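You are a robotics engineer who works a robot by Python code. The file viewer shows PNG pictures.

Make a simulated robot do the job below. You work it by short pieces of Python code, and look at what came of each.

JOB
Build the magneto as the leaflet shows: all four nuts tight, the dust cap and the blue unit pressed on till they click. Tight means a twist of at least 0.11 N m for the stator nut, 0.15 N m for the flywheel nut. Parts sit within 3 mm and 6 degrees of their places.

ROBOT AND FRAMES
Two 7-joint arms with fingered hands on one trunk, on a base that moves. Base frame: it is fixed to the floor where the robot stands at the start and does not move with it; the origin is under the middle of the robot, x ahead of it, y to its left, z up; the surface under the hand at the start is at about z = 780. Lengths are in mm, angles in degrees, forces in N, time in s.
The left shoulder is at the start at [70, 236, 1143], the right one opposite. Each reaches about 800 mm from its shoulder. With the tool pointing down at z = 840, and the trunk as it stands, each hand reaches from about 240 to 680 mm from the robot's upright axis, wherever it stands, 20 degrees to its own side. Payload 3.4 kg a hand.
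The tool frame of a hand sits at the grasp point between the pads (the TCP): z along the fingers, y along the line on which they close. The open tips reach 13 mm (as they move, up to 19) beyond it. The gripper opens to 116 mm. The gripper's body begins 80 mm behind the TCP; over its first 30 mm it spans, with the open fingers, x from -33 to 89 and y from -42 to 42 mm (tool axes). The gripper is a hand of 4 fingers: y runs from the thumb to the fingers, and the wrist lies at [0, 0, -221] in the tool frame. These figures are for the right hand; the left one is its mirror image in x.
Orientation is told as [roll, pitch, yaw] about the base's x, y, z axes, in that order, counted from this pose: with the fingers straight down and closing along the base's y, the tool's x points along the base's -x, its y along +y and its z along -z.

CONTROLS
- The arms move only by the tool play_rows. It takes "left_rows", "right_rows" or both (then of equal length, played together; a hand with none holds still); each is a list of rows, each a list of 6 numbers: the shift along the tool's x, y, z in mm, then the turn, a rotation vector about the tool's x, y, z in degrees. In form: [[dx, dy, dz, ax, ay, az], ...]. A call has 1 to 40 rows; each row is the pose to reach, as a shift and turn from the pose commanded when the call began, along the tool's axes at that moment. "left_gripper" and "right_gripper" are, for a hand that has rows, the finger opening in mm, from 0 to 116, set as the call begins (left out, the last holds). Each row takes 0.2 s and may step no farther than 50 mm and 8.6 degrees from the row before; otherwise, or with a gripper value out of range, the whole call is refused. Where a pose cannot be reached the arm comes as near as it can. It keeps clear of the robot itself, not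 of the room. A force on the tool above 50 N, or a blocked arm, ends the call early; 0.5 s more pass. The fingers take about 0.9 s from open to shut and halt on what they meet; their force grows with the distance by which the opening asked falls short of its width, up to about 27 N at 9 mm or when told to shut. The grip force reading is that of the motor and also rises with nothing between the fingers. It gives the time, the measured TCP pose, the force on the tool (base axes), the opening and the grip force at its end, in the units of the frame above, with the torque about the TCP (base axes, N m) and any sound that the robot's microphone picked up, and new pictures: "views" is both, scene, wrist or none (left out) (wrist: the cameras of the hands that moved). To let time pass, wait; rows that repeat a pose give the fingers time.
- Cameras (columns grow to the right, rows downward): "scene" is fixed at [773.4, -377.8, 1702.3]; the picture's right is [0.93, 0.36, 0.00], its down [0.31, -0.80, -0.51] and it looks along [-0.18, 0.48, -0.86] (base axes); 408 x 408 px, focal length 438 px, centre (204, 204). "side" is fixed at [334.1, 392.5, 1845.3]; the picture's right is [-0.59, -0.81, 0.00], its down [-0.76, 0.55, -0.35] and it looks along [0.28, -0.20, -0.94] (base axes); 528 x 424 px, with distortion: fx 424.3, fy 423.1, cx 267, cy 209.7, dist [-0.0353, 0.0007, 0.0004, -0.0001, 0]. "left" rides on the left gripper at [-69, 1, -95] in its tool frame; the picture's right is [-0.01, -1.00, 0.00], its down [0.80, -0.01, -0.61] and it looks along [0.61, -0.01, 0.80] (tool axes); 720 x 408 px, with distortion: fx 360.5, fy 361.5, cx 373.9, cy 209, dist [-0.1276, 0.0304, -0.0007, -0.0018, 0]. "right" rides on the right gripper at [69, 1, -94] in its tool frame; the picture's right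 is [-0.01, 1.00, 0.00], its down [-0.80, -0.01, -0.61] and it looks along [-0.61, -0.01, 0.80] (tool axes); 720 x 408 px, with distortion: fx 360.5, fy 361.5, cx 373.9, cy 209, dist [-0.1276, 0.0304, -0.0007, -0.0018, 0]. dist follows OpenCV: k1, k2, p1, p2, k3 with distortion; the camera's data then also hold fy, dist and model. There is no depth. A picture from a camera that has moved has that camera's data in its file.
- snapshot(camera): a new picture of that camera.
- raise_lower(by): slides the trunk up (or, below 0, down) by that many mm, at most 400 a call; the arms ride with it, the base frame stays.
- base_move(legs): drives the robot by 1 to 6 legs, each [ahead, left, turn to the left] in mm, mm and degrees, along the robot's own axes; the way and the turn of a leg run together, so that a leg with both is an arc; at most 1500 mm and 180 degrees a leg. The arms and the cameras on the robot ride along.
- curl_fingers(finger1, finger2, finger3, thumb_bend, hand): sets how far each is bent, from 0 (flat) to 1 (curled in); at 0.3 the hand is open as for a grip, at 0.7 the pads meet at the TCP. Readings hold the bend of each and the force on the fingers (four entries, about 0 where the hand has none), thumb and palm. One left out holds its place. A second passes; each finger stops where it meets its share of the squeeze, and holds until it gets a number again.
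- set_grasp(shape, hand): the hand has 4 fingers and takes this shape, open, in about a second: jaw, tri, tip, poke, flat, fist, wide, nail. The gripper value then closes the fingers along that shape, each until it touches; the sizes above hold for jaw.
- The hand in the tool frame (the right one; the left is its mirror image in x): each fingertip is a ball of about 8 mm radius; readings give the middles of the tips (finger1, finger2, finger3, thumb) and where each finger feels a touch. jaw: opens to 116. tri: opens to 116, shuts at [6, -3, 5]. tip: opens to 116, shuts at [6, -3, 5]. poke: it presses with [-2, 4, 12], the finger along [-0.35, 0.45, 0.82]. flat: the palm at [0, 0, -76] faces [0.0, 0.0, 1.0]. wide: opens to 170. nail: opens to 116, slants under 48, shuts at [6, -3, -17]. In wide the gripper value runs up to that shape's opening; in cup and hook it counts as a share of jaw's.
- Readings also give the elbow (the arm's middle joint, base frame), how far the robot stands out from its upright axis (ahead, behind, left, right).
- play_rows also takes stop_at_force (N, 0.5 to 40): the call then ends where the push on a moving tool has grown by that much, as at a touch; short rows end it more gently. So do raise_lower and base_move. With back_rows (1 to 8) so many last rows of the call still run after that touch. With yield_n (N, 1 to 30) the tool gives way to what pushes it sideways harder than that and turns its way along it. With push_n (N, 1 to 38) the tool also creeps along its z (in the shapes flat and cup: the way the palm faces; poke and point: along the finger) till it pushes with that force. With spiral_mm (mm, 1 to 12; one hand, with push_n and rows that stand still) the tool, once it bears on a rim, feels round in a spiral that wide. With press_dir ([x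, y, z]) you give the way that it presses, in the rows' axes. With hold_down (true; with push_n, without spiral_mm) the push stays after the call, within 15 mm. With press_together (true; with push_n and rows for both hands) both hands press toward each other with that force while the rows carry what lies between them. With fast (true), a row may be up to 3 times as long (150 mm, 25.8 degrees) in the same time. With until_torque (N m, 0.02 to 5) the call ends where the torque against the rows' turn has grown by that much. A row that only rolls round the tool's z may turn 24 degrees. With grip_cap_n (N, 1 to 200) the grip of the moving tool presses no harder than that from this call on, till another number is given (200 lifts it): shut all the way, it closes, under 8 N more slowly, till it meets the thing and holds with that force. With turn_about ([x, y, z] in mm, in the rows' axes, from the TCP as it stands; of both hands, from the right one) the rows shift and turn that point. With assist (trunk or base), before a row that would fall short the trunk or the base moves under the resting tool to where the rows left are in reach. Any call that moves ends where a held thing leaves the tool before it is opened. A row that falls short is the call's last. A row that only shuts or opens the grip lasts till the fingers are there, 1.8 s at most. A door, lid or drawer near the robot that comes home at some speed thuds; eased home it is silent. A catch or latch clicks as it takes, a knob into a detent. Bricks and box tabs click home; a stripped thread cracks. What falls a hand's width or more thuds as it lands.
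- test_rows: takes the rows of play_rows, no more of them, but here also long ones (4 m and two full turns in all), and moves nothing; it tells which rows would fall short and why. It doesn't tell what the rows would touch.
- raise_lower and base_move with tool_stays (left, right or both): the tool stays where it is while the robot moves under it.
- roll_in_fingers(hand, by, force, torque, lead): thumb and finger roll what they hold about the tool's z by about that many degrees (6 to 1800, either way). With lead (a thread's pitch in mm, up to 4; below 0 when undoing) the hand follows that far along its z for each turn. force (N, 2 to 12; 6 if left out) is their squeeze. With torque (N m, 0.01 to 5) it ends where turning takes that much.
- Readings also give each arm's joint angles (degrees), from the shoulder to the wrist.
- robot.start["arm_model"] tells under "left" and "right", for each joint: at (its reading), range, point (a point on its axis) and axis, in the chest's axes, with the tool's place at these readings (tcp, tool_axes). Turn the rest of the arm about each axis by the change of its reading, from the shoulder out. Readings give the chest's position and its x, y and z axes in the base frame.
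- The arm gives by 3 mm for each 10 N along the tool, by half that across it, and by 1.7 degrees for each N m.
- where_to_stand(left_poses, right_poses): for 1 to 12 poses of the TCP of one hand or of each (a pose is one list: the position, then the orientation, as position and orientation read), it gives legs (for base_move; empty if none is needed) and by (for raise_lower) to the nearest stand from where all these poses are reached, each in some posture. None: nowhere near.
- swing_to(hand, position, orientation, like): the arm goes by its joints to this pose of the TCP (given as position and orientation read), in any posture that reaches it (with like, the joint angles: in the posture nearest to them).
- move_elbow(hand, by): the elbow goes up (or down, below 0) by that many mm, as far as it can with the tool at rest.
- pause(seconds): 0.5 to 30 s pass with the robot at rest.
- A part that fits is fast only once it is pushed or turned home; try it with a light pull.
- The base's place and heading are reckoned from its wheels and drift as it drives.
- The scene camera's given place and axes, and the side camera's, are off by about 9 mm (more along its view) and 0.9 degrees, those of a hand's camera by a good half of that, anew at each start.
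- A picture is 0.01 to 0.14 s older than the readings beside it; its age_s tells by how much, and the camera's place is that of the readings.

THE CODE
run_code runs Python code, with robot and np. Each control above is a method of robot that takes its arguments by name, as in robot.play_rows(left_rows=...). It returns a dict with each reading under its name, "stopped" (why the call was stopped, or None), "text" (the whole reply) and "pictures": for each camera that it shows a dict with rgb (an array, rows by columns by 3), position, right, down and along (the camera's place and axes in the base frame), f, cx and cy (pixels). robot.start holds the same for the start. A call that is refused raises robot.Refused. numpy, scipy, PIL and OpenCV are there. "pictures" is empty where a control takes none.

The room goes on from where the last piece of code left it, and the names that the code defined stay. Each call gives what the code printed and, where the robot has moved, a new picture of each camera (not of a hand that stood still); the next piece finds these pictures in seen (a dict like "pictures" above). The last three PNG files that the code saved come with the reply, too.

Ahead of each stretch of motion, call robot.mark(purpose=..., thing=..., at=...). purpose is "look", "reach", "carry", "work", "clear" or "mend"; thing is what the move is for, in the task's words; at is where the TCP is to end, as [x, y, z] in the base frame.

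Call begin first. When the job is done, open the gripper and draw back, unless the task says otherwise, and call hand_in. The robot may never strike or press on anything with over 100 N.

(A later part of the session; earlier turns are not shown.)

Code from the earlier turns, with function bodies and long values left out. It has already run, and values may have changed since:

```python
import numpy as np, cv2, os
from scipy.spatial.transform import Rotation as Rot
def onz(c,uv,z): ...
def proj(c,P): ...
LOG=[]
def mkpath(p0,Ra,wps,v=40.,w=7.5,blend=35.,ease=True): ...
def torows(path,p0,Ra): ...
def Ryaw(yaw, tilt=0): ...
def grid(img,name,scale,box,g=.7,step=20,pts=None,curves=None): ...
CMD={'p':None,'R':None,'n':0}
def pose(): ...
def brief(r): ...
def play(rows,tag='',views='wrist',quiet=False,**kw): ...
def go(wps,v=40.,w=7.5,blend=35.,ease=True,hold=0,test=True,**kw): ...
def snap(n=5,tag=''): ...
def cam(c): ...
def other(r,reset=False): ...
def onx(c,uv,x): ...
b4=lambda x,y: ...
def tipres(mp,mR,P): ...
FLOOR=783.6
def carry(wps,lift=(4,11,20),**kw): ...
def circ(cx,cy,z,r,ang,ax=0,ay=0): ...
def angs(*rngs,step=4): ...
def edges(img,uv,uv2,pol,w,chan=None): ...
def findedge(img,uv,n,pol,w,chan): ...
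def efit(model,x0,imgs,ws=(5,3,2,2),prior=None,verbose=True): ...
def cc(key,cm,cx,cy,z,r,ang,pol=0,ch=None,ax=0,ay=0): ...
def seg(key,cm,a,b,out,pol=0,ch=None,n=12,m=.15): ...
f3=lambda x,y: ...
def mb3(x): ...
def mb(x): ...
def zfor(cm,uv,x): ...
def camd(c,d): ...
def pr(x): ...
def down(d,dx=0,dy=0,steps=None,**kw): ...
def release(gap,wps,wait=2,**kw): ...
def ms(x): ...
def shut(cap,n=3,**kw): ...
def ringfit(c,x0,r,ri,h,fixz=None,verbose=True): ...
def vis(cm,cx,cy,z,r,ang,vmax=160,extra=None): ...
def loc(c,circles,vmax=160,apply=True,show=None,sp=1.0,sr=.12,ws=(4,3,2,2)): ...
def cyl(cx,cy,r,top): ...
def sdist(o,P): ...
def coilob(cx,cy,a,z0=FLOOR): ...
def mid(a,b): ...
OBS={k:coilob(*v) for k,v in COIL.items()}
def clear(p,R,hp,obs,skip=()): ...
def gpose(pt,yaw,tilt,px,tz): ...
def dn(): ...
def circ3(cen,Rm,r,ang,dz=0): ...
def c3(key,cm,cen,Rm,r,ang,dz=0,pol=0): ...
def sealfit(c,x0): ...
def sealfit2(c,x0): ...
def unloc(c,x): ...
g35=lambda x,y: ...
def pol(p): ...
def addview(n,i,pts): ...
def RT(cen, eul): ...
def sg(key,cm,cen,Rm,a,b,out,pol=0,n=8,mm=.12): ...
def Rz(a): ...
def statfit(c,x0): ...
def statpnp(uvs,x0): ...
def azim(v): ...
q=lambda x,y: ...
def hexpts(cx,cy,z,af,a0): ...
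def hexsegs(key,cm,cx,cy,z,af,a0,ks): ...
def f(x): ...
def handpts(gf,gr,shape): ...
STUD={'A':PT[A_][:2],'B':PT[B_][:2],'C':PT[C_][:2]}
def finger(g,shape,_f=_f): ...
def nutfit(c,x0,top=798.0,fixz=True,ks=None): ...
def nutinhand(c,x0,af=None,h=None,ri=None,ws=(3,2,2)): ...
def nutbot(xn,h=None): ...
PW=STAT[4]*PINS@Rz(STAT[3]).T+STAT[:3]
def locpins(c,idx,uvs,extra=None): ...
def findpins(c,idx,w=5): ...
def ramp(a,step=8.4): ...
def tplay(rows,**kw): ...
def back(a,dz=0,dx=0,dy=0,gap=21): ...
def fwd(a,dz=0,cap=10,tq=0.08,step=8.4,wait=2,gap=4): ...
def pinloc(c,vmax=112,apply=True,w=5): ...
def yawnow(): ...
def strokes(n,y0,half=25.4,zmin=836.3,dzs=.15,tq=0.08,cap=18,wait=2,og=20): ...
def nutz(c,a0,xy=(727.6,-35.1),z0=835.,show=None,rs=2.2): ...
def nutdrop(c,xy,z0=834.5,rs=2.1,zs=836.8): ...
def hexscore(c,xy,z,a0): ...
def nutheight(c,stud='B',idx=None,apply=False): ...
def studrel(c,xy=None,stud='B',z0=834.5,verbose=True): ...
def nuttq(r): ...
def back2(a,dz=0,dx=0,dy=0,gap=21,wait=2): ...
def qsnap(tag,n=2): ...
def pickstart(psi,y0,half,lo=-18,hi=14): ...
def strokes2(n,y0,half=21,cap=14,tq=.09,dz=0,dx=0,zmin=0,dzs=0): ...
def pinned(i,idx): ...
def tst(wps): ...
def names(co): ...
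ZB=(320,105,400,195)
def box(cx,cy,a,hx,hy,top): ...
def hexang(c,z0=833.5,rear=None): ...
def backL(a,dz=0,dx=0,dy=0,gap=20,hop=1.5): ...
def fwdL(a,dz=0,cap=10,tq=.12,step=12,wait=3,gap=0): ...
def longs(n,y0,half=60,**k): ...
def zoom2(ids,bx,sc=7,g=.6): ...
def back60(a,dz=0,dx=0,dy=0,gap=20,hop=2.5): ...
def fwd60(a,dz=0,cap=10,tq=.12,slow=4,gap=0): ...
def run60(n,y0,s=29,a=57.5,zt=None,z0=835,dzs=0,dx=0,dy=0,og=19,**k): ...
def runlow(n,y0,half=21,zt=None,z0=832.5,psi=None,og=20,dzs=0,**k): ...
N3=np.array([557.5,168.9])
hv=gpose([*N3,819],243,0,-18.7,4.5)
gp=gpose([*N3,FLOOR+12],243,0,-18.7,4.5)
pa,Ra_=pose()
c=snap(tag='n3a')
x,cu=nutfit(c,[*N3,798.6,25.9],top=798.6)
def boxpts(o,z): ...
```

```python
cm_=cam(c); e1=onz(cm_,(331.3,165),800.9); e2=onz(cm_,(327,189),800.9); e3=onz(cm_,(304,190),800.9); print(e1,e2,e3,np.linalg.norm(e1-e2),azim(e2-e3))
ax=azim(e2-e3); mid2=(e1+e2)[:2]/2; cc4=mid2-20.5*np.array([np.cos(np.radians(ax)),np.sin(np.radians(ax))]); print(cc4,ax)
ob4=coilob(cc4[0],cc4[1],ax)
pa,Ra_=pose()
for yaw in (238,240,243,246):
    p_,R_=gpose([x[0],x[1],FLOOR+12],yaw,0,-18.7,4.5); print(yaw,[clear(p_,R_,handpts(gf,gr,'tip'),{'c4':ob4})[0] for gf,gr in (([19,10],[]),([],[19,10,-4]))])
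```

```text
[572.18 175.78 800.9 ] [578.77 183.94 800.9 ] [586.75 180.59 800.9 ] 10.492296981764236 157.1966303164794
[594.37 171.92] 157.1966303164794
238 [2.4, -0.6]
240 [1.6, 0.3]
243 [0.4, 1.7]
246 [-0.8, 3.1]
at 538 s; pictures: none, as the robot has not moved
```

```python
OBS['c4']=ob4
Rg=Ryaw(242); pg=np.array([x[0],x[1],FLOOR+12.2])-Rg@[-18.7,.7,4.5]
rows_=torows([(np.r_[pg[:2],z],Rg) for z in np.interp([5,11,16,19,21,23],[0,23],[pa[2],pg[2]])],pa,Ra_)
r=play(rows_,stop_at_force=2.5,tag='n3b')
if not r['stopped']:
    r=play([[0,0,0,0,0,0]],left_gripper=4,grip_cap_n=12,tag='n3c')
c=snap(tag='n3c'); grid(c['rgb'],'a.png',4,(200,60,480,280))
```

```text
rows 6 innov [-0.57  0.32 -1.78] [-0.24  0.02 -0.1 ]
t 539.5 stopped: None
  pos [566.1, 186.0, 797.9] [0.1, -0.3, -118.1] est [566.71 186.2  799.71] [   0.03   -0.07 -118.03]
  F [-0.4, -0.4, 1.6] M [-0.01, 0.01, 0.04] gap 19.3 grip 0.0 ff [0.2, 0.0, 0.1, 0.0, 0.0, 0.0]
  tips [[-19.0, 16.9, 4.7], [19.0, 16.9, 4.3], [18.9, -18.7, 4.9], [-17.8, -17.4, 5.0]] bend [0.64, 0.64, 0.63, 0.63]
  q [19.8, 117.9, -63.3, 129.8, 86.7, -42.4, 29.6] elbow [428.1, 343.7, 1247.0] chest z 1140.9
rows 1 innov [-0.38  0.22 -1.18] [-0.15  0.   -0.06]
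t 540.5 stopped: None
  pos [566.1, 186.0, 797.9] [0.1, -0.3, -118.1] est [566.62 186.26 799.41] [   0.05   -0.11 -118.05]
  F [1.0, 0.1, 0.6] M [0.01, 0.0, -0.03] gap 10.8 grip 11.8 ff [11.6, 0.0, 0.0, 0.1, 11.5, 0.1]
  tips [[-19.3, 12.0, 4.5], [18.8, 5.7, 1.3], [18.8, -6.3, 0.4], [-19.4, -11.4, 3.8]] bend [0.67, 0.72, 0.72, 0.66]
  q [19.8, 118.0, -63.3, 129.8, 86.7, -42.4, 29.6] elbow [428.1, 343.7, 1247.0] chest z 1140.9
  * left_mean force [-0.24, -0.34, -0.09]
  * left_touch [[-18.1, 7.3, 4.0], None, None, [-18.9, -6.7, 4.5]]
  * right_mean force [-0.03, -0.13, -0.22]
LOG 109 n3c
at 541 s; pictures: scene, left, side, a.png
```

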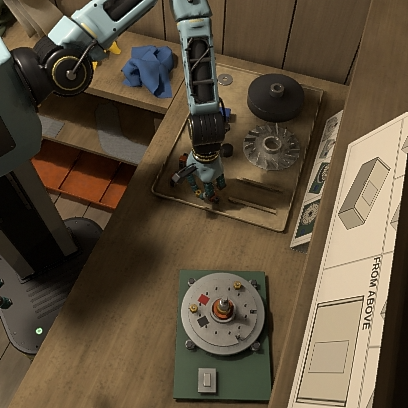

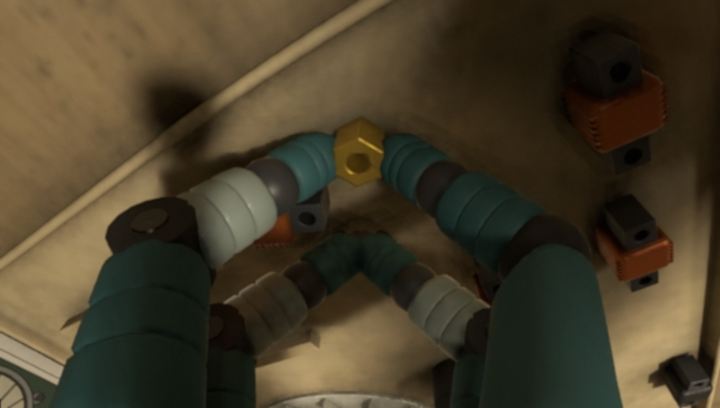

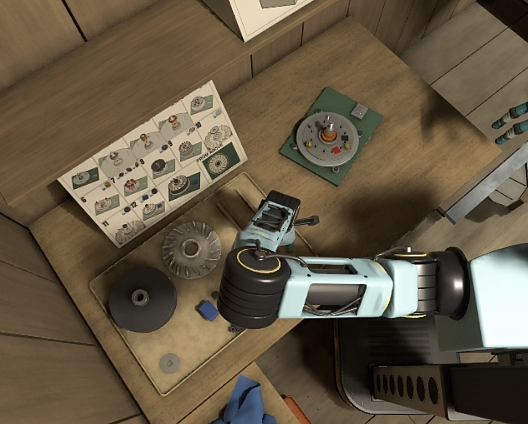

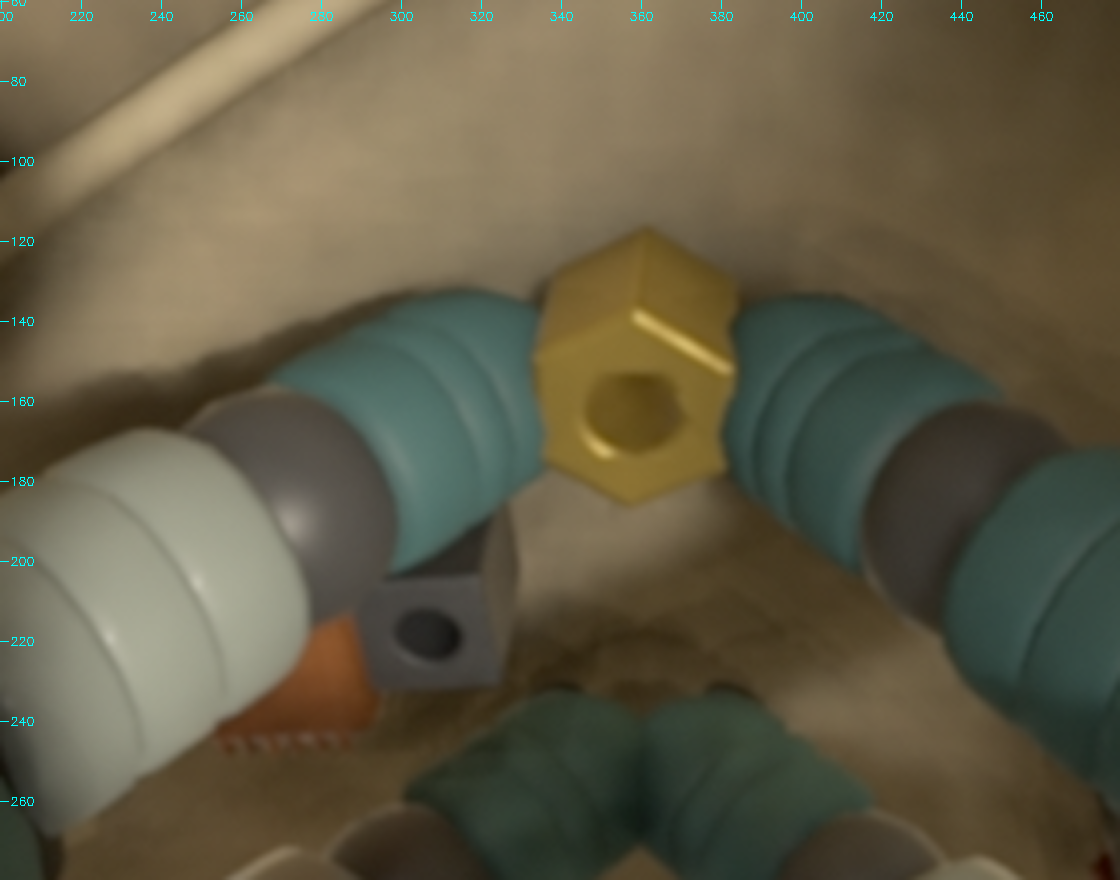

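```python
PV=[-18.6,.5,0]
xn,cu=nutinhand(c,[-19,.4,1.0,27,0,0]); nb=nutbot(xn); print(xn,nb)
OBS.pop('nut3',None)
RC=Ryaw(166); ph=np.array([*STUD['C'],836.3+17])-RC@nb
pa,Ra_=pose(); wps=[(pa+[14,-12,48],Ryaw(236)),(np.array([772,-40,870]),Ryaw(182)),(ph,RC)]
hp_=np.r_[handpts([10],[-4],'tip'),[[-19,0,9,9]]]
path=mkpath(pa+[0,0,12],Ra_,wps,v=42,w=8.3,blend=35); print([(p_.round(0).tolist(),clear(p_,R_,hp_,OBS)) for p_,R_ in path])
```

```text
fit [-20.29   0.33  -0.87  32.23   1.79   0.39] | rms [(5, 0.66), (6, 0.06), (6, 0.06), (6, 0.21), (24, 0.39)]
[-20.29   0.33  -0.87  32.23   1.79   0.39] [-19.82   0.23  14.12]
[([571.0, 183.0, 822.0], (9.7, 'c4')), ([588.0, 166.0, 846.0], (27.6, 'c4')), ([611.0, 141.0, 851.0], (38.2, 'c4')), ([636.0, 112.0, 854.0], (48.7, 'rim')), ([661.0, 84.0, 857.0], (64.6, 'rim')), ([687.0, 55.0, 860.0], (57.4, 'plate')), ([712.0, 27.0, 863.0], (41.2, 'plate')), ([737.0, -1.0, 866.0], (21.3, 'nutB')), ([761.0, -30.0, 869.0], (17.4, 'nutB')), ([774.0, -64.0, 869.0], (20.2, 'plate')), ([779.0, -102.0, 868.0], (22.5, 'shaft')), ([781.0, -128.0, 868.0], (23.5, 'pins')), ([782.0, -136.0, 867.0], (26.0, 'pins'))]
at 541 s; pictures: none, as the robot has not moved
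```

```python
robot.mark(purpose='carry',thing='stator nut',at=[round(float(v)) for v in ph-[0,0,32]])
r=carry(wps,lift=(4,12),v=42,w=8.3,blend=35,tag='n3d')
c=snap(tag='n3d'); xn,cu=nutinhand(c,xn); nb=nutbot(xn); print(nb)
grid(c['rgb'],'a.png',3,(160,0,560,220),pts=proj(cam(c),np.r_[PW,[[*STUD['C'],836.3]]]),curves=cu)
```

```text
rows 15 innov [-1.89  0.5   0.88] [-0.09 -0.23  0.03]
t 544.3 stopped: None
  pos [779.2, -136.0, 868.7] [0.1, 0.3, 166.0] est [ 781.45 -136.24  867.77] [  0.01   0.1  166.01]
  F [-0.4, 0.9, 1.1] M [-0.02, -0.01, 0.02] gap 10.0 grip 12.0 ff [11.6, 0.1, 0.1, 0.0, 11.6, 0.1]
  tips [[-18.8, 12.5, 4.6], [18.8, 5.7, 1.3], [18.8, -6.3, 0.4], [-19.4, -11.4, 3.8]] bend [0.67, 0.72, 0.72, 0.66]
  q [67.5, 28.4, -49.0, 49.3, 55.4, -97.5, -56.2] elbow [557.2, 76.1, 1068.7] chest z 1145.1
  * left_touch [[-17.8, 6.6, 4.2], None, None, [-18.5, -7.7, 4.3]]
LOG 110 n3d
fit [-19.32   0.87   0.68  31.66   1.79   1.49] | rms [(6, 0.17), (5, 0.26), (6, 0.3), (6, 0.12), (24, 0.14)]
[-18.85   0.47  15.67]
at 544 s; pictures: scene, left, side, a.png
```

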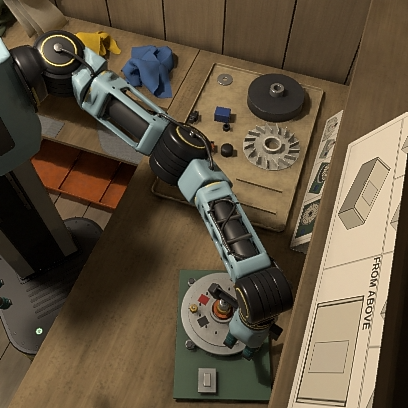

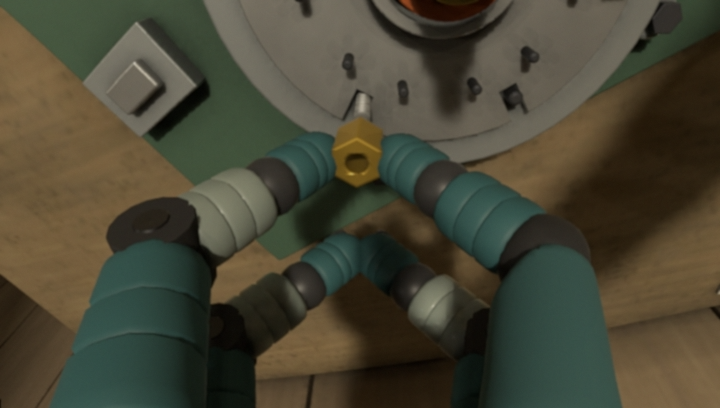

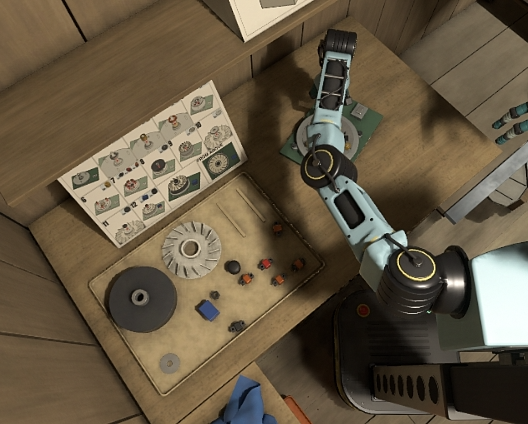

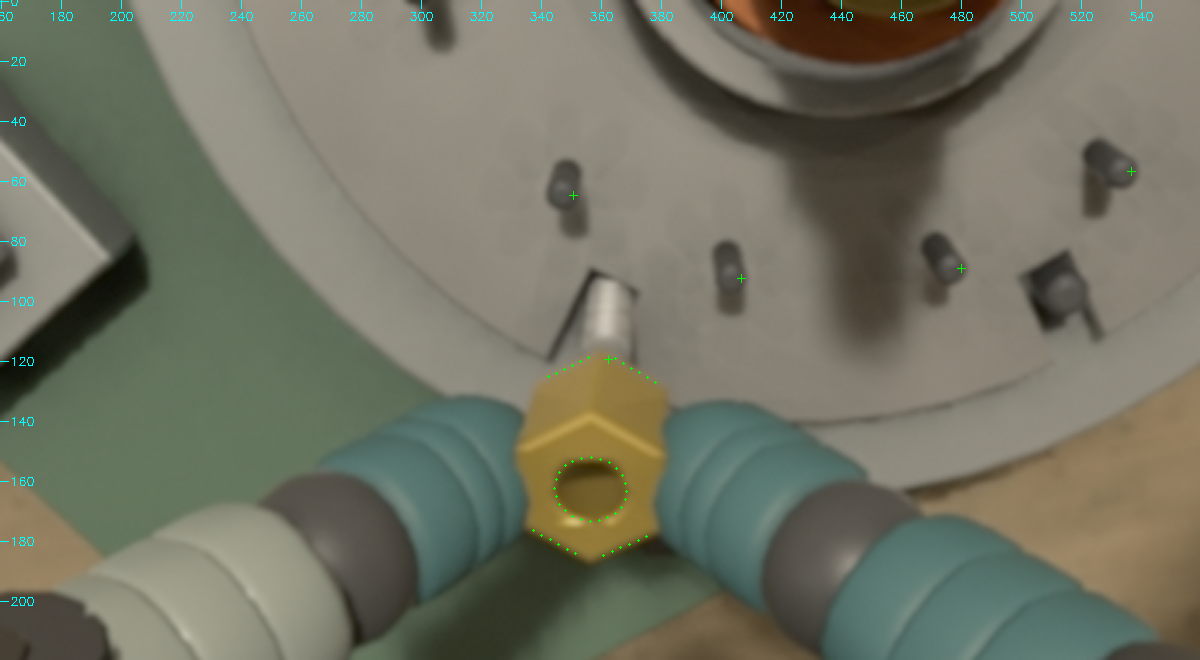

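```python
pinloc(c,vmax=112,w=6)
cm_=cam(c)
cu2=[proj(cm_,circ(*STUD['C'],z,3,angs((0,345),step=15))) for z in (812.5,836.3)]
grid(c['rgb'],'a.png',9,(320,70,420,150),pts=proj(cm_,PW),curves=cu2,step=10,g=.9)
print(pose()[0]+pose()[1]@nb)
```

```text
loc [-0.45  1.22 -0.68  0.09 -0.05 -0.39] 2.4
[ 762.66 -130.79  851.38]
at 544 s; pictures: a.png
```

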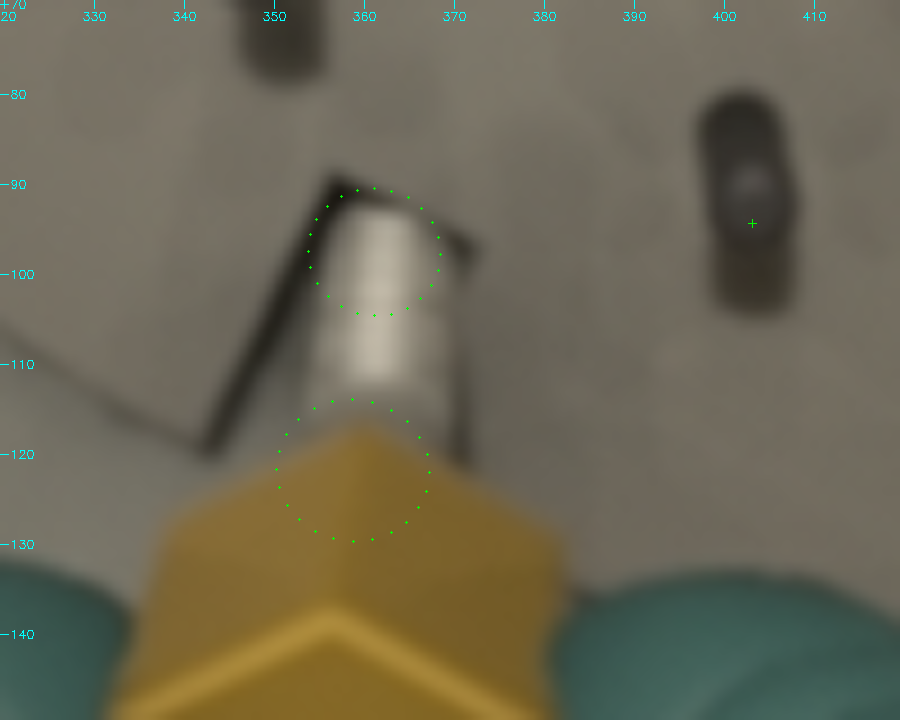

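```python
uv0=proj(cam(c),PW); man=np.array([(347.6,63.2),(403,90.6),(475.6,88.8),(533.8,56.8)])
idx=[int(np.argmin(np.linalg.norm(uv0-m_,axis=1))) for m_ in man]; xx=locpins(c,idx,man)
c['pe']=c['pe']+xx[:3]; c['Re']=Rot.from_rotvec(np.radians(xx[3:])).as_matrix()@c['Re']; CMD['p']=c['pe'].copy(); CMD['R']=c['Re'].copy(); CMD['n']=20
sC=onz(cam(c),(360.8,120.5),836.1); pa,Ra_=pose(); nb=np.array([-18.9,.5,15.6]); d_=sC-(pa+Ra_@nb); print(idx,sC,pa,d_)
STUD['C']=sC[:2].copy()
r=down(pa[2]-835.3,d_[0],d_[1],steps=[5,5,3,2,2,2,2,2.5],stop_at_force=3.5,tag='n3e')
c=snap(tag='n3e'); grid(c['rgb'],'a.png',7,(300,100,420,220),step=10,g=.6)
```

```text
loc [ 0.76 -0.01  1.25 -0.13  0.01  0.39] 1.0
[3, 4, 5, 6] [ 763.93 -131.45  836.1 ] [ 781.75 -135.04  868.34] [  0.6   -0.47 -16.59]
rows 12 innov [-0.68 -2.27  2.47] [-0.08 -0.11 -0.03]
t 547.6 stopped: stopped in row 12 (left hand): the force on the tool changed by as much as was asked; the commanded pose now lies on the row's line, as far along as the tool got
  pos [781.2, -137.7, 837.4] [0.1, 0.3, 166.0] est [ 781.67 -137.78  837.77] [  0.1    0.28 165.97]
  F [-1.7, 0.8, 0.7] M [-0.01, -0.01, 0.01] gap 10.6 grip 11.7 ff [12.6, 0.0, 0.0, 0.0, 12.5, 0.1]
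  tips [[-18.7, 11.9, 3.4], [18.8, 5.7, 1.3], [18.8, -6.3, 0.4], [-19.4, -11.4, 3.8]] bend [0.67, 0.72, 0.72, 0.66]
  q [65.5, 26.9, -49.3, 46.0, 54.4, -93.5, -57.5] elbow [549.9, 67.3, 1056.7] chest z 1145.1
  * left_touch [[-19.1, 6.7, 4.5], None, None, [-19.3, -6.9, 4.3]]
  * stopped in row 12 (left hand) the force on the tool changed by as much as was asked; the commanded pose now lies on the row's line, as far along as the tool got
LOG 111 n3e
at 548 s; pictures: scene, left, side, a.png
```

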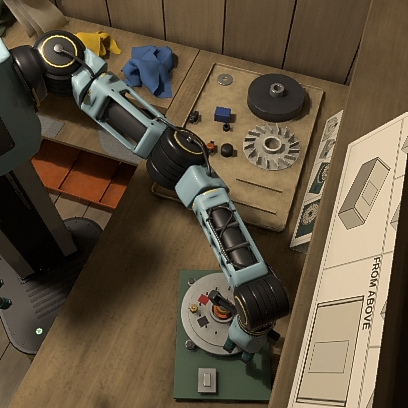

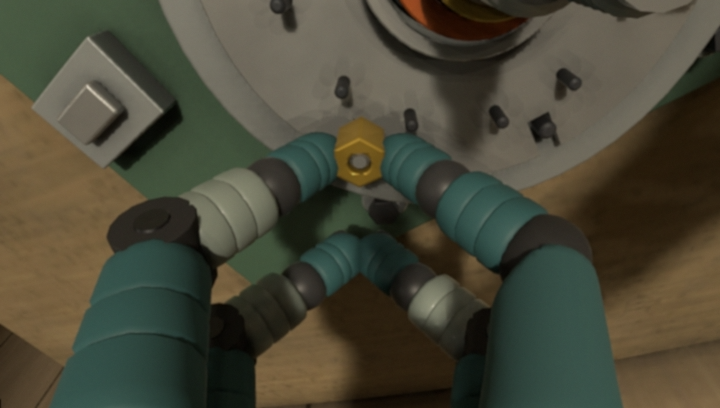

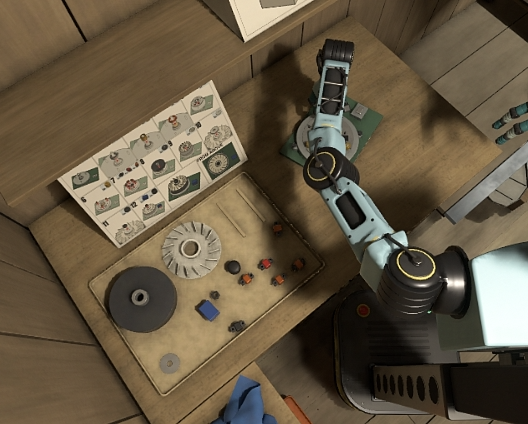

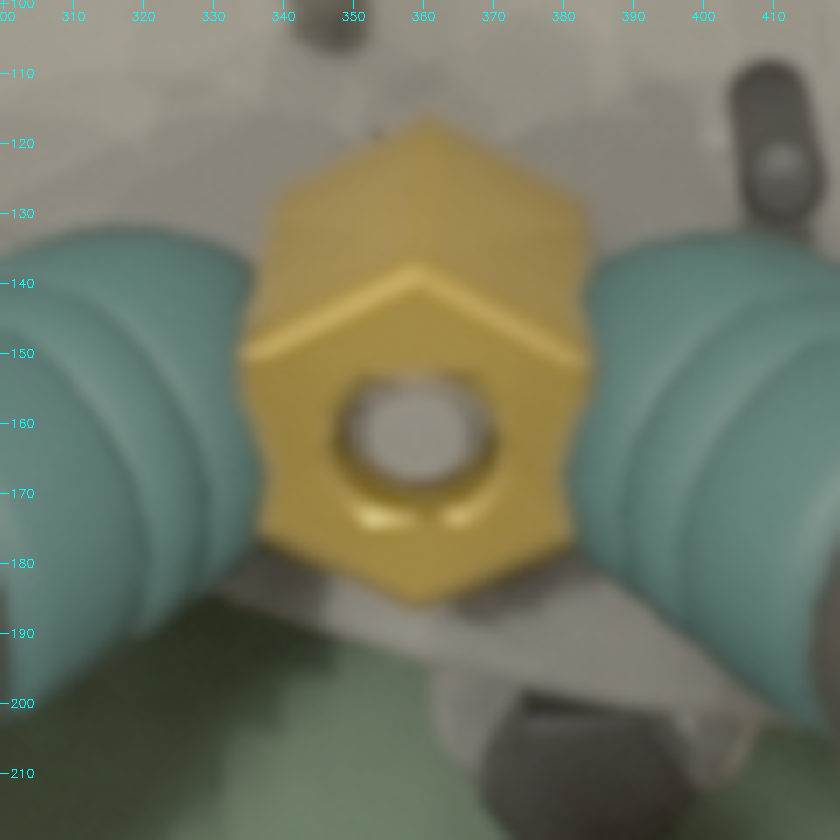

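```python
PV=[-18.7,.3,0]
robot.mark(purpose='work',thing='stator nut',at=[round(float(v)) for v in pose()[0]])
r=tplay([[0,0,.5+.2*t/51,0,0,t] for t in ramp(51,8.5)],until_torque=.12); nuttq(r); c=qsnap('n3f'); print(hexang(c,837))
CMD['p'][2]=837.0
run60(6,140.4,s=29,a=57.5,zt=840.2,gap=7,cap=12,tq=.13,z0=836.5,dzs=.03)
zoom2([-7,-1],ZB)
```

```text
t 549.5 yaw 114.8 z 836.5 F [-1.1, 0.2, 3.5] M [0.03, 0.03, 0.04] gap 9.5 ff [13.6, 0.0, 0.0, 12.0] [[-19.4, 7.4, 3.2], None, None, [-19.0, -6.5, 4.3]]  {}
  nut twist 0.023 F tool [-0.6  0.9 -3.5] tips [-18.7, 11.9, 3.4] [-19.4, -11.4, 3.8]
(np.float64(54.681144480047934), array([-18.74,   0.72,  -0.02]), np.float64(1.3265102901613393))
t 551.0 yaw 169.4 z 839.0 F [0.0, -0.4, 0.4] M [-0.01, 0.02, -0.04] gap 18.9 ff [0.0, 0.1, 0.0, 0.1]   {}
t 554.1 yaw 112.0 z 838.2 F [-0.6, -1.9, 0.2] M [-0.08, -0.01, 0.04] gap 10.7 ff [10.9, 0.0, 0.1, 8.7] [[-19.1, 7.4, 3.8], None, None, [-18.5, -6.9, 4.4]]  {}
  nut twist 0.016 F tool [ 1.5  1.3 -0.2] tips [-19.0, 13.1, 4.8] [-19.0, -12.2, 3.7]
  LOG 113 delta -6 turned 57 [-18.06   1.04   3.59] 0.9
t 555.8 yaw 169.6 z 839.1 F [0.3, -0.1, -0.7] M [0.01, -0.01, 0.04] gap 19.2 ff [0.1, 0.1, 0.0, 0.0]   {}
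t 558.5 yaw 112.0 z 837.8 F [-3.8, 0.3, 0.2] M [-0.05, 0.03, 0.11] gap 12.3 ff [11.5, 0.0, 0.1, 8.5] [[-18.6, 7.3, 3.9], None, None, [-18.2, -7.0, 2.0]]  {}
  nut twist 0.047 F tool [-1.7  3.4 -0.2] tips [-19.3, 12.1, 3.9] [-19.4, -13.4, 3.3]
  LOG 114 delta -8 turned 58 [-18.14   0.75   3.56] 0.9
t 559.9 yaw 169.7 z 839.0 F [-0.3, 1.0, 0.5] M [-0.01, 0.0, 0.0] gap 18.1 ff [0.0, 0.0, 0.0, 0.7] [None, None, None, [-17.9, -8.4, 3.8]]  {}
t 562.5 yaw 111.9 z 839.0 F [-2.0, -0.9, 0.8] M [-0.04, 0.02, 0.09] gap 11.0 ff [11.2, 0.1, 0.1, 8.5] [[-19.2, 7.2, 3.9], None, None, [-18.7, -7.3, 4.2]]  {}
  nut twist 0.049 F tool [ 0.1  2.2 -0.8] tips [-18.5, 12.2, 4.1] [-18.1, -13.3, 4.2]
  LOG 115 delta -10 turned 58 [-18.59   0.73   3.52] 1.0
t 564.1 yaw 169.8 z 839.0 F [-0.3, -0.8, 0.1] M [-0.03, 0.02, -0.04] gap 18.1 ff [0.1, 0.1, 0.0, 0.0]   {}
t 566.9 yaw 111.9 z 837.2 F [-2.9, -0.8, -1.0] M [-0.07, 0.01, 0.07] gap 12.3 ff [10.6, 0.0, 0.1, 7.6] [[-19.5, 8.7, 3.8], None, None, [-18.3, -7.5, 2.9]]  {}
  nut twist 0.014 F tool [-0.3  3.   1. ] tips [-18.8, 13.2, 3.4] [-17.8, -12.1, 3.2]
  LOG 116 delta -11 turned 58 [-18.72   1.22   3.49] 1.1
t 568.5 yaw 169.5 z 837.4 F [-1.1, 0.2, 0.3] M [0.03, -0.01, -0.03] gap 19.0 ff [0.0, 0.1, 0.1, 0.1]   {}
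t 571.3 yaw 112.1 z 836.8 F [-1.3, 0.9, 0.2] M [-0.03, -0.01, 0.06] gap 8.9 ff [10.4, 0.1, 0.0, 9.0] [[-19.4, 7.8, 3.7], None, None, [-17.2, -7.3, 4.0]]  {}
  nut twist 0.044 F tool [-1.3  0.9 -0.2] tips [-19.2, 13.3, 4.1] [-17.7, -12.3, 4.3]
  LOG 117 delta -9 turned 62 [-18.49   1.3    3.46] 1.1
t 573.0 yaw 169.6 z 840.0 F [0.3, -0.2, 0.2] M [-0.02, 0.01, -0.01] gap 17.7 ff [0.1, 0.0, 0.0, 0.0]   {}
t 575.8 yaw 111.7 z 838.3 F [-2.6, 1.0, -0.2] M [-0.05, 0.0, 0.04] gap 12.3 ff [10.8, 0.0, 0.1, 8.5] [[-18.6, 7.7, 4.4], None, None, [-18.1, -6.7, 3.8]]  {}
  nut twist 0.002 F tool [-1.9  2.   0.2] tips [-18.5, 12.9, 3.9] [-18.5, -12.4, 3.9]
  LOG 118 delta -9 turned 60 [-18.55   1.2    3.43] 1.2
at 576 s; pictures: scene, left, side, a.png
```

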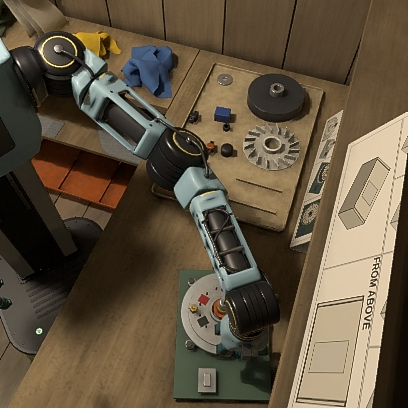

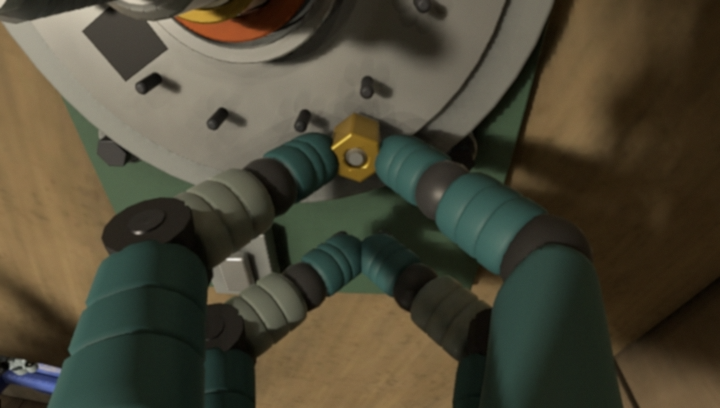

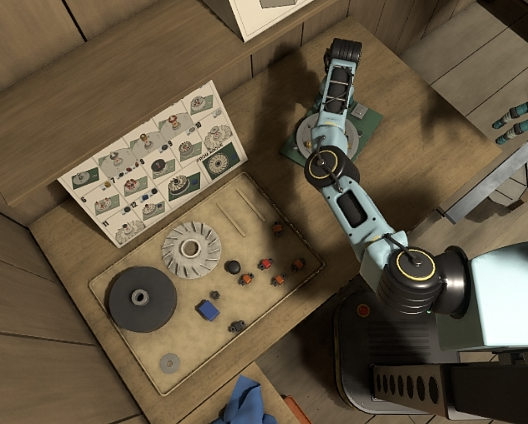

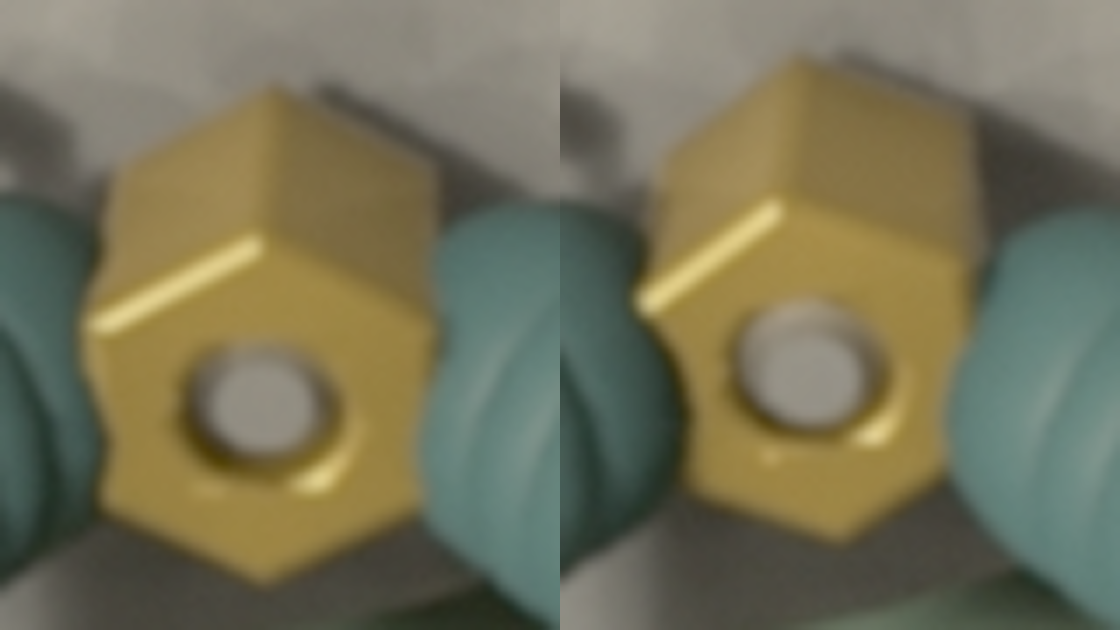

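```python
CMD['p'][2]=838.5
run60(9,140.4,s=29,a=57,dy=.6,gap=7,cap=12,tq=.13,z0=835,dzs=.08)
zoom2([118,-1],ZB)
```

```text
t 577.4 yaw 169.3 z 838.8 F [-1.0, 0.4, 0.1] M [0.0, 0.02, 0.0] gap 19.2 ff [0.0, 0.0, 0.0, 0.0]   {}
t 580.1 yaw 112.4 z 837.3 F [-1.4, 0.9, -0.7] M [-0.01, 0.0, 0.01] gap 11.5 ff [5.4, 0.1, 0.0, 4.7] [[-19.8, 7.8, 4.7], None, None, [-18.3, -7.0, 4.3]]  {}
  nut twist -0.007 F tool [-1.4  1.   0.7] tips [-19.3, 12.6, 4.0] [-19.2, -12.8, 3.6]
  LOG 119 delta -10 turned 59 [-18.83   1.13   3.33] 0.9
t 581.8 yaw 169.5 z 839.0 F [0.5, 0.3, 0.5] M [0.03, 0.02, 0.04] gap 18.1 ff [0.0, 0.0, 0.1, 0.1]   {}
t 584.9 yaw 112.6 z 837.8 F [0.0, 0.3, 0.2] M [-0.03, -0.01, 0.02] gap 11.4 ff [4.4, 0.1, 0.0, 4.7] [[-20.5, 6.9, 3.9], None, None, [-18.2, -6.8, 4.6]]  {}
  nut twist 0.022 F tool [-0.3 -0.1 -0.2] tips [-19.5, 12.5, 4.0] [-18.0, -13.3, 3.8]
  LOG 120 delta -8 turned 62 [-18.39   0.64   3.26] 1.0
t 586.5 yaw 169.5 z 839.2 F [0.6, 0.3, -0.7] M [0.02, 0.0, 0.01] gap 17.8 ff [0.1, 0.1, 0.0, 0.1]   {}
t 589.3 yaw 112.5 z 838.1 F [-2.2, 1.0, 0.6] M [-0.03, -0.04, 0.02] gap 11.1 ff [10.9, 0.0, 0.0, 10.0] [[-19.3, 6.3, 3.3], None, None, [-18.4, -7.4, 3.6]]  {}
  nut twist -0.01 F tool [-1.8  1.7 -0.6] tips [-18.6, 12.3, 3.9] [-18.5, -12.5, 4.8]
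  LOG 121 delta -9 turned 59 [-18.24   0.45   3.18] 0.7
t 590.9 yaw 169.7 z 838.7 F [-0.5, 0.4, 0.0] M [-0.04, 0.02, 0.0] gap 19.4 ff [0.1, 0.0, 0.0, 0.0]   {}
t 593.6 yaw 112.4 z 839.5 F [-1.2, -1.4, 0.0] M [-0.01, 0.04, 0.05] gap 12.4 ff [11.2, 0.0, 0.0, 8.8] [[-19.8, 7.0, 3.6], None, None, [-17.8, -6.9, 3.2]]  {}
  nut twist 0.019 F tool [0.8 1.6 0. ] tips [-19.3, 11.7, 3.9] [-18.9, -13.6, 2.6]
  LOG 122 delta -9 turned 60 [-18.39   0.37   3.1 ] 0.7
t 595.3 yaw 169.2 z 839.7 F [0.5, 0.1, -0.8] M [0.01, 0.01, -0.04] gap 19.4 ff [0.0, 0.0, 0.0, 0.0]   {}
t 598.0 yaw 112.2 z 839.0 F [1.2, -0.2, 0.5] M [0.01, -0.03, 0.04] gap 12.2 ff [10.4, 0.1, 0.0, 10.9] [[-19.7, 7.1, 4.1], None, None, [-18.1, -7.0, 3.6]]  {}
  nut twist 0.059 F tool [ 0.6 -1.  -0.5] tips [-18.6, 12.4, 4.0] [-18.5, -12.4, 4.3]
  LOG 123 delta -9 turned 60 [-18.76   0.35   3.02] 0.9
t 599.6 yaw 169.5 z 839.0 F [0.0, -0.2, 0.3] M [0.02, 0.02, -0.01] gap 18.6 ff [0.0, 0.0, 0.1, 0.0]   {}
t 602.4 yaw 112.4 z 838.7 F [-0.4, -0.1, 0.4] M [-0.03, 0.0, 0.03] gap 8.9 ff [8.8, 0.0, 0.1, 7.6] [[-20.5, 7.6, 4.3], None, None, [-18.0, -7.0, 5.6]]  {}
  nut twist 0.022 F tool [-0.1  0.4 -0.4] tips [-19.2, 12.8, 4.1] [-19.0, -12.1, 5.5]
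  LOG 124 delta -9 turned 60 [-18.89   0.81   2.93] 1.4
t 603.9 yaw 169.7 z 838.7 F [-0.1, -0.4, 0.1] M [0.01, 0.01, -0.03] gap 18.2 ff [0.1, 0.0, 0.0, 0.3] [None, None, None, [-24.3, -15.1, 9.8]]  {}
t 606.6 yaw 112.5 z 839.3 F [-1.0, 0.8, -0.4] M [0.02, 0.0, -0.01] gap 12.2 ff [4.1, 0.0, 0.1, 3.7] [[-20.3, 8.2, 3.9], None, None, [-18.9, -7.2, 3.5]]  {}
  nut twist -0.021 F tool [-1.1  0.6  0.4] tips [-18.9, 13.4, 3.8] [-18.3, -13.2, 3.9]
  LOG 125 delta -11 turned 58 [-18.89   0.47   2.86] 1.1
t 608.0 yaw 169.6 z 839.5 F [0.6, 0.5, -0.2] M [-0.03, 0.01, 0.01] gap 19.8 ff [0.0, 0.0, 0.0, 0.4]   {}
t 610.7 yaw 112.3 z 838.6 F [0.4, -0.7, 1.0] M [0.0, -0.02, -0.01] gap 10.3 ff [4.3, 0.0, 0.0, 4.5] [[-19.7, 8.0, 4.6], None, None, [-18.0, -7.6, 4.0]]  {}
  nut twist -0.008 F tool [ 0.8 -0.1 -1. ] tips [-18.4, 12.7, 4.4] [-18.7, -13.4, 3.7]
  LOG 126 delta -12 turned 59 [-19.11   0.33   2.77] 1.7
t 612.3 yaw 169.6 z 837.7 F [0.6, 0.5, 1.6] M [0.02, -0.03, -0.01] gap 19.0 ff [0.0, 0.0, 0.1, 0.7] [None, None, None, [-24.6, -16.4, 9.7]]  {}
t 615.2 yaw 112.4 z 838.4 F [0.9, 0.1, 0.0] M [-0.03, 0.04, 0.03] gap 11.2 ff [6.2, 0.0, 0.0, 5.0] [[-20.1, 9.7, 4.9], None, None, [-16.5, -7.4, 3.8]]  {}
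  nut twist 0.046 F tool [ 0.3 -0.9 -0. ] tips [-19.1, 13.7, 3.8] [-18.8, -13.0, 3.5]
  LOG 127 delta -9 turned 63 [-18.86   0.39   2.7 ] 1.7
at 615 s; pictures: scene, side, a.png
```

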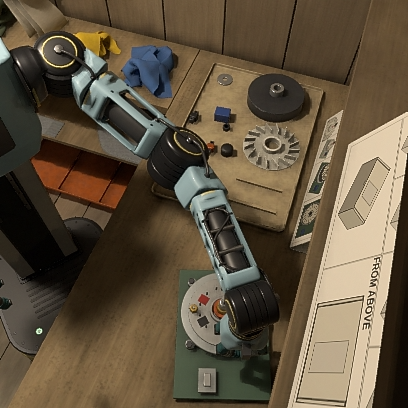

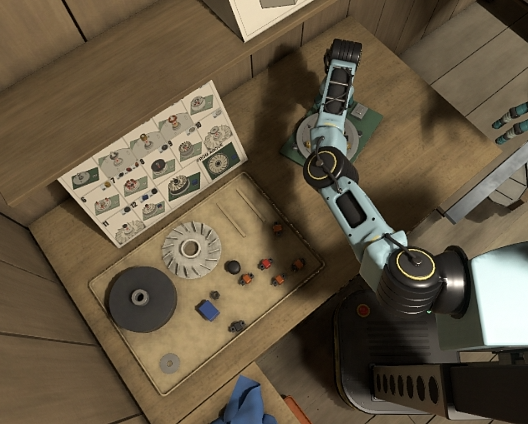

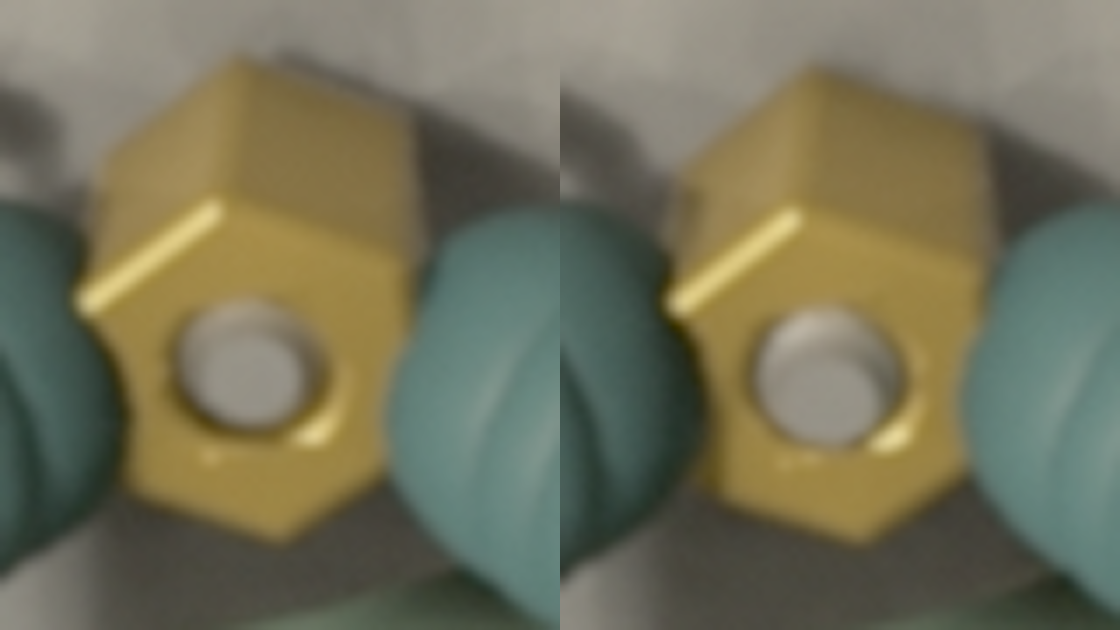

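```python
run60(5,140.4,s=26.5,a=55,gap=7,cap=12,tq=.12,z0=834,dzs=.15)
zoom2([127,-1],ZB); print(pose()[0])
```

```text
t 616.8 yaw 167.0 z 838.3 F [-0.4, 0.8, -1.1] M [-0.01, 0.0, -0.01] gap 19.2 ff [0.1, 0.0, 0.0, 0.0]   {}
t 619.4 yaw 112.0 z 837.5 F [-1.4, -1.4, -0.1] M [-0.08, -0.02, 0.05] gap 12.6 ff [11.1, 0.0, 0.0, 9.4] [[-19.8, 8.7, 4.3], None, None, [-18.2, -7.0, 3.2]]  {}
  nut twist 0.016 F tool [0.8 1.8 0.1] tips [-19.0, 13.6, 3.5] [-19.6, -12.9, 3.2]
  LOG 128 delta -11 turned 60 [-18.45   0.46   3.55] 1.1
t 620.8 yaw 166.9 z 838.5 F [0.3, -0.3, 0.2] M [-0.03, -0.01, 0.02] gap 18.5 ff [0.1, 0.0, 0.1, 0.1]   {}
t 623.5 yaw 112.1 z 837.7 F [0.0, -0.2, 0.5] M [0.02, -0.01, 0.03] gap 12.3 ff [10.6, 0.1, 0.0, 10.5] [[-20.0, 8.8, 5.2], None, None, [-18.3, -7.7, 4.5]]  {}
  nut twist 0.029 F tool [ 0.2  0.1 -0.5] tips [-18.7, 12.7, 3.8] [-19.6, -11.9, 4.1]
  LOG 129 delta -11 turned 60 [-18.43   0.57   3.4 ] 0.9
t 625.0 yaw 166.9 z 838.5 F [-0.8, 1.3, 0.3] M [0.01, 0.0, 0.0] gap 18.1 ff [0.0, 0.0, 0.0, 0.0]   {}
t 627.7 yaw 112.0 z 839.3 F [0.5, -0.5, -0.8] M [-0.04, -0.04, 0.05] gap 11.9 ff [10.9, 0.0, 0.0, 10.1] [[-20.1, 8.3, 3.9], None, None, [-17.9, -7.7, 4.2]]  {}
  nut twist 0.055 F tool [ 0.6 -0.3  0.8] tips [-19.0, 14.0, 3.9] [-18.7, -11.6, 3.4]
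  LOG 130 delta -10 turned 60 [-18.8    0.62   3.24] 1.4
t 629.2 yaw 167.2 z 838.6 F [0.5, -0.6, 0.1] M [0.01, -0.02, -0.01] gap 19.6 ff [0.0, 0.0, 0.1, 0.0]   {}
t 632.0 yaw 112.0 z 837.5 F [-1.8, 0.1, 0.0] M [0.0, -0.05, 0.08] gap 12.3 ff [11.5, 0.1, 0.1, 9.4] [[-19.6, 8.7, 4.1], None, None, [-17.8, -7.4, 4.1]]  {}
  nut twist 0.05 F tool [-0.8  1.6  0. ] tips [-18.6, 13.6, 4.0] [-19.3, -13.0, 3.7]
  LOG 131 delta -10 turned 60 [-19.07   0.36   3.09] 1.6
t 633.6 yaw 167.0 z 837.2 F [-0.2, -0.6, 0.5] M [0.02, 0.02, 0.01] gap 19.2 ff [0.1, 0.0, 0.0, 0.1]   {}
t 636.3 yaw 112.1 z 837.2 F [-1.8, 0.0, 0.2] M [-0.01, 0.04, 0.05] gap 12.8 ff [11.6, 0.1, 0.1, 9.2] [[-19.6, 6.9, 3.7], None, None, [-17.6, -8.4, 3.5]]  {}
  nut twist 0.019 F tool [-0.7  1.7 -0.2] tips [-19.6, 11.3, 4.2] [-18.8, -13.0, 3.4]
  LOG 132 delta -11 turned 59 [-18.98   0.14   2.95] 1.0
[ 770.15 -151.    837.03]
at 636 s; pictures: scene, side, a.png
```

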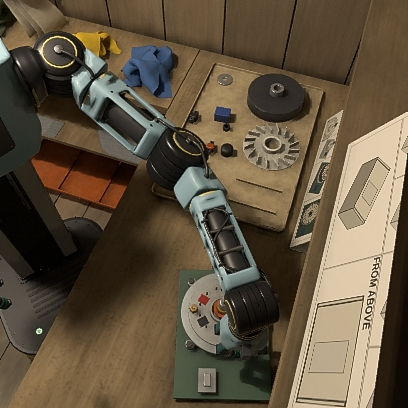

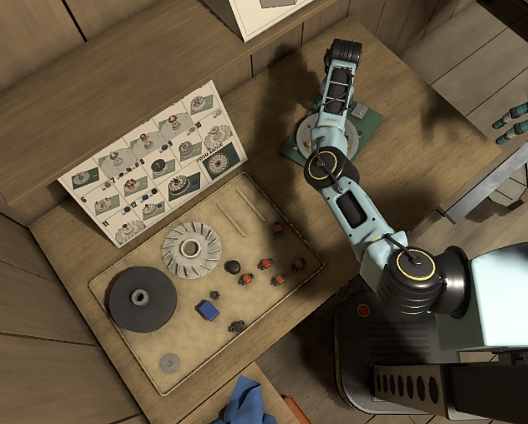

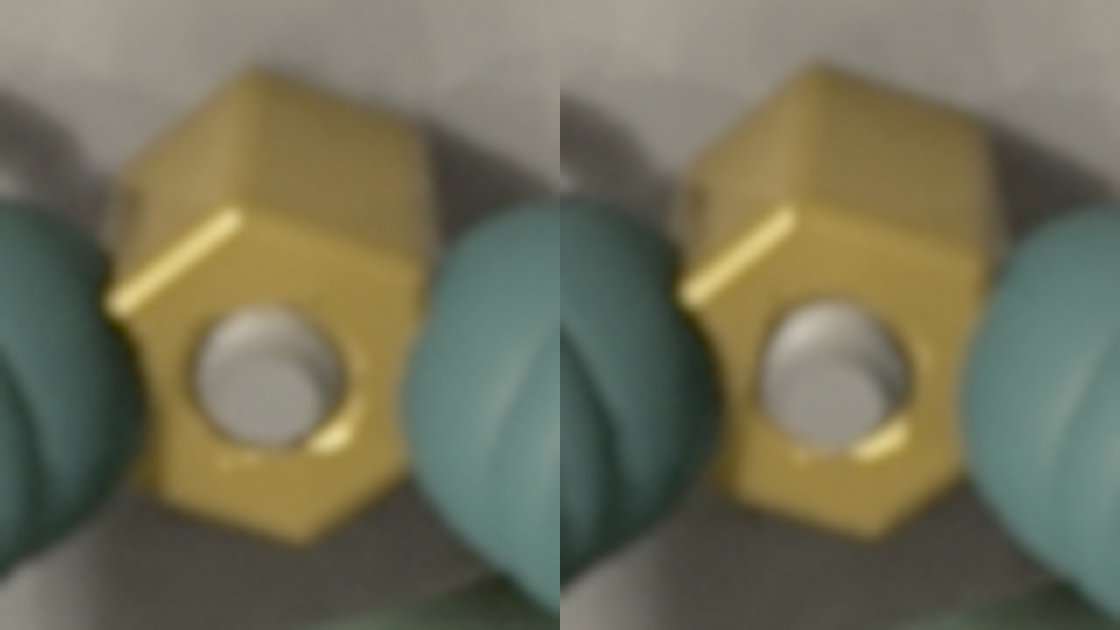

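```python
def run60(n,y0,s=29,a=57.5,zt=None,z0=835,dzs=0,dx=0,dy=0,og=19,**k):
    for i in range(n):
        b=(y0+s-yawnow()+180)%360-180; ps0=hexang(LOG[-1],z0)[0]
        back60(b,dz=(CMD['p'][2]-zt) if zt else 0,dx=dx,dy=dy,gap=og); zt=None; dx=dy=0
        r=fwd60(a,dz=dzs,**k); t=nuttq(r); c=qsnap('S'); psi,nt,co=hexang(c,z0); d=(yawnow()-psi+30)%60-30; print('  LOG',c['i'],'delta',round(d),'turned',round((ps0-psi-15)%60+15),nt,round(co,1))
        if r['stopped'] or t>.085 or abs(d)>18: return True
run60(6,140.4,s=25,a=52.5,gap=7,cap=12,tq=.12,z0=833,dzs=.2)
zoom2([132,-1],ZB); print(pose()[0])
```

```text
t 637.8 yaw 165.5 z 838.6 F [0.2, -0.4, -0.2] M [0.01, 0.01, 0.0] gap 18.1 ff [0.0, 0.0, 0.0, 0.0]   {}
t 640.7 yaw 113.0 z 836.1 F [-0.2, -0.1, -0.3] M [0.0, 0.02, 0.06] gap 13.7 ff [9.7, 0.1, 0.1, 9.4] [[-20.0, 6.4, 4.3], None, None, [-17.1, -7.7, 3.5]]  {}
  nut twist 0.056 F tool [0.  0.2 0.3] tips [-19.6, 11.8, 3.2] [-18.9, -12.8, 2.9]
  LOG 133 delta -12 turned 58 [-18.32   0.28   3.75] 0.9
t 643.0 yaw 165.5 z 836.5 F [-0.6, -0.5, 0.3] M [0.04, 0.04, 0.03] gap 19.3 ff [0.0, 0.0, 0.0, 0.3] [None, None, None, [-22.0, -12.1, 7.0]]  {}
t 645.7 yaw 113.0 z 837.8 F [0.8, -0.5, -0.1] M [-0.01, -0.02, 0.01] gap 11.9 ff [6.8, 0.0, 0.0, 4.8] [[-21.8, 9.2, 6.0], None, None, [-17.0, -8.3, 4.1]]  {}
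  nut twist 0.02 F tool [ 0.8 -0.5  0.1] tips [-19.7, 13.4, 3.4] [-19.4, -12.9, 3.6]
  LOG 134 delta -14 turned 58 [-18.64   0.09   3.55] 1.8
t 647.2 yaw 165.7 z 837.7 F [-1.1, 0.5, 0.1] M [0.03, -0.02, -0.01] gap 19.5 ff [0.0, 0.0, 0.0, 0.1]   {}
t 649.9 yaw 113.2 z 836.5 F [-0.8, -0.7, -0.8] M [0.0, -0.03, 0.05] gap 12.0 ff [7.8, 0.0, 0.0, 4.6] [[-20.2, 10.1, 6.3], None, None, [-17.4, -7.5, 4.3]]  {}
  nut twist 0.031 F tool [0.3 1.  0.8] tips [-18.8, 13.6, 4.1] [-18.9, -14.6, 3.2]
  LOG 135 delta -16 turned 59 [-19.02   0.35   3.34] 1.8
t 651.5 yaw 165.5 z 835.9 F [0.8, 0.2, 0.4] M [0.02, -0.01, -0.01] gap 19.7 ff [0.0, 0.1, 0.0, 0.4] [None, None, None, [-25.3, -16.1, 7.8]]  {}
t 654.3 yaw 113.0 z 836.7 F [0.7, -2.1, -0.3] M [-0.05, 0.01, 0.06] gap 12.1 ff [7.6, 0.1, 0.0, 4.5] [[-21.5, 10.6, 5.3], None, None, [-20.3, -7.7, 4.0]]  {}
  nut twist 0.056 F tool [2.2 0.2 0.3] tips [-18.8, 12.7, 4.0] [-19.2, -14.7, 4.5]
  LOG 136 delta -26 turned 50 [-19.4   -0.22   3.14] 1.7
[ 770.45 -150.88  836.23]
at 654 s; pictures: scene, side, a.png
```

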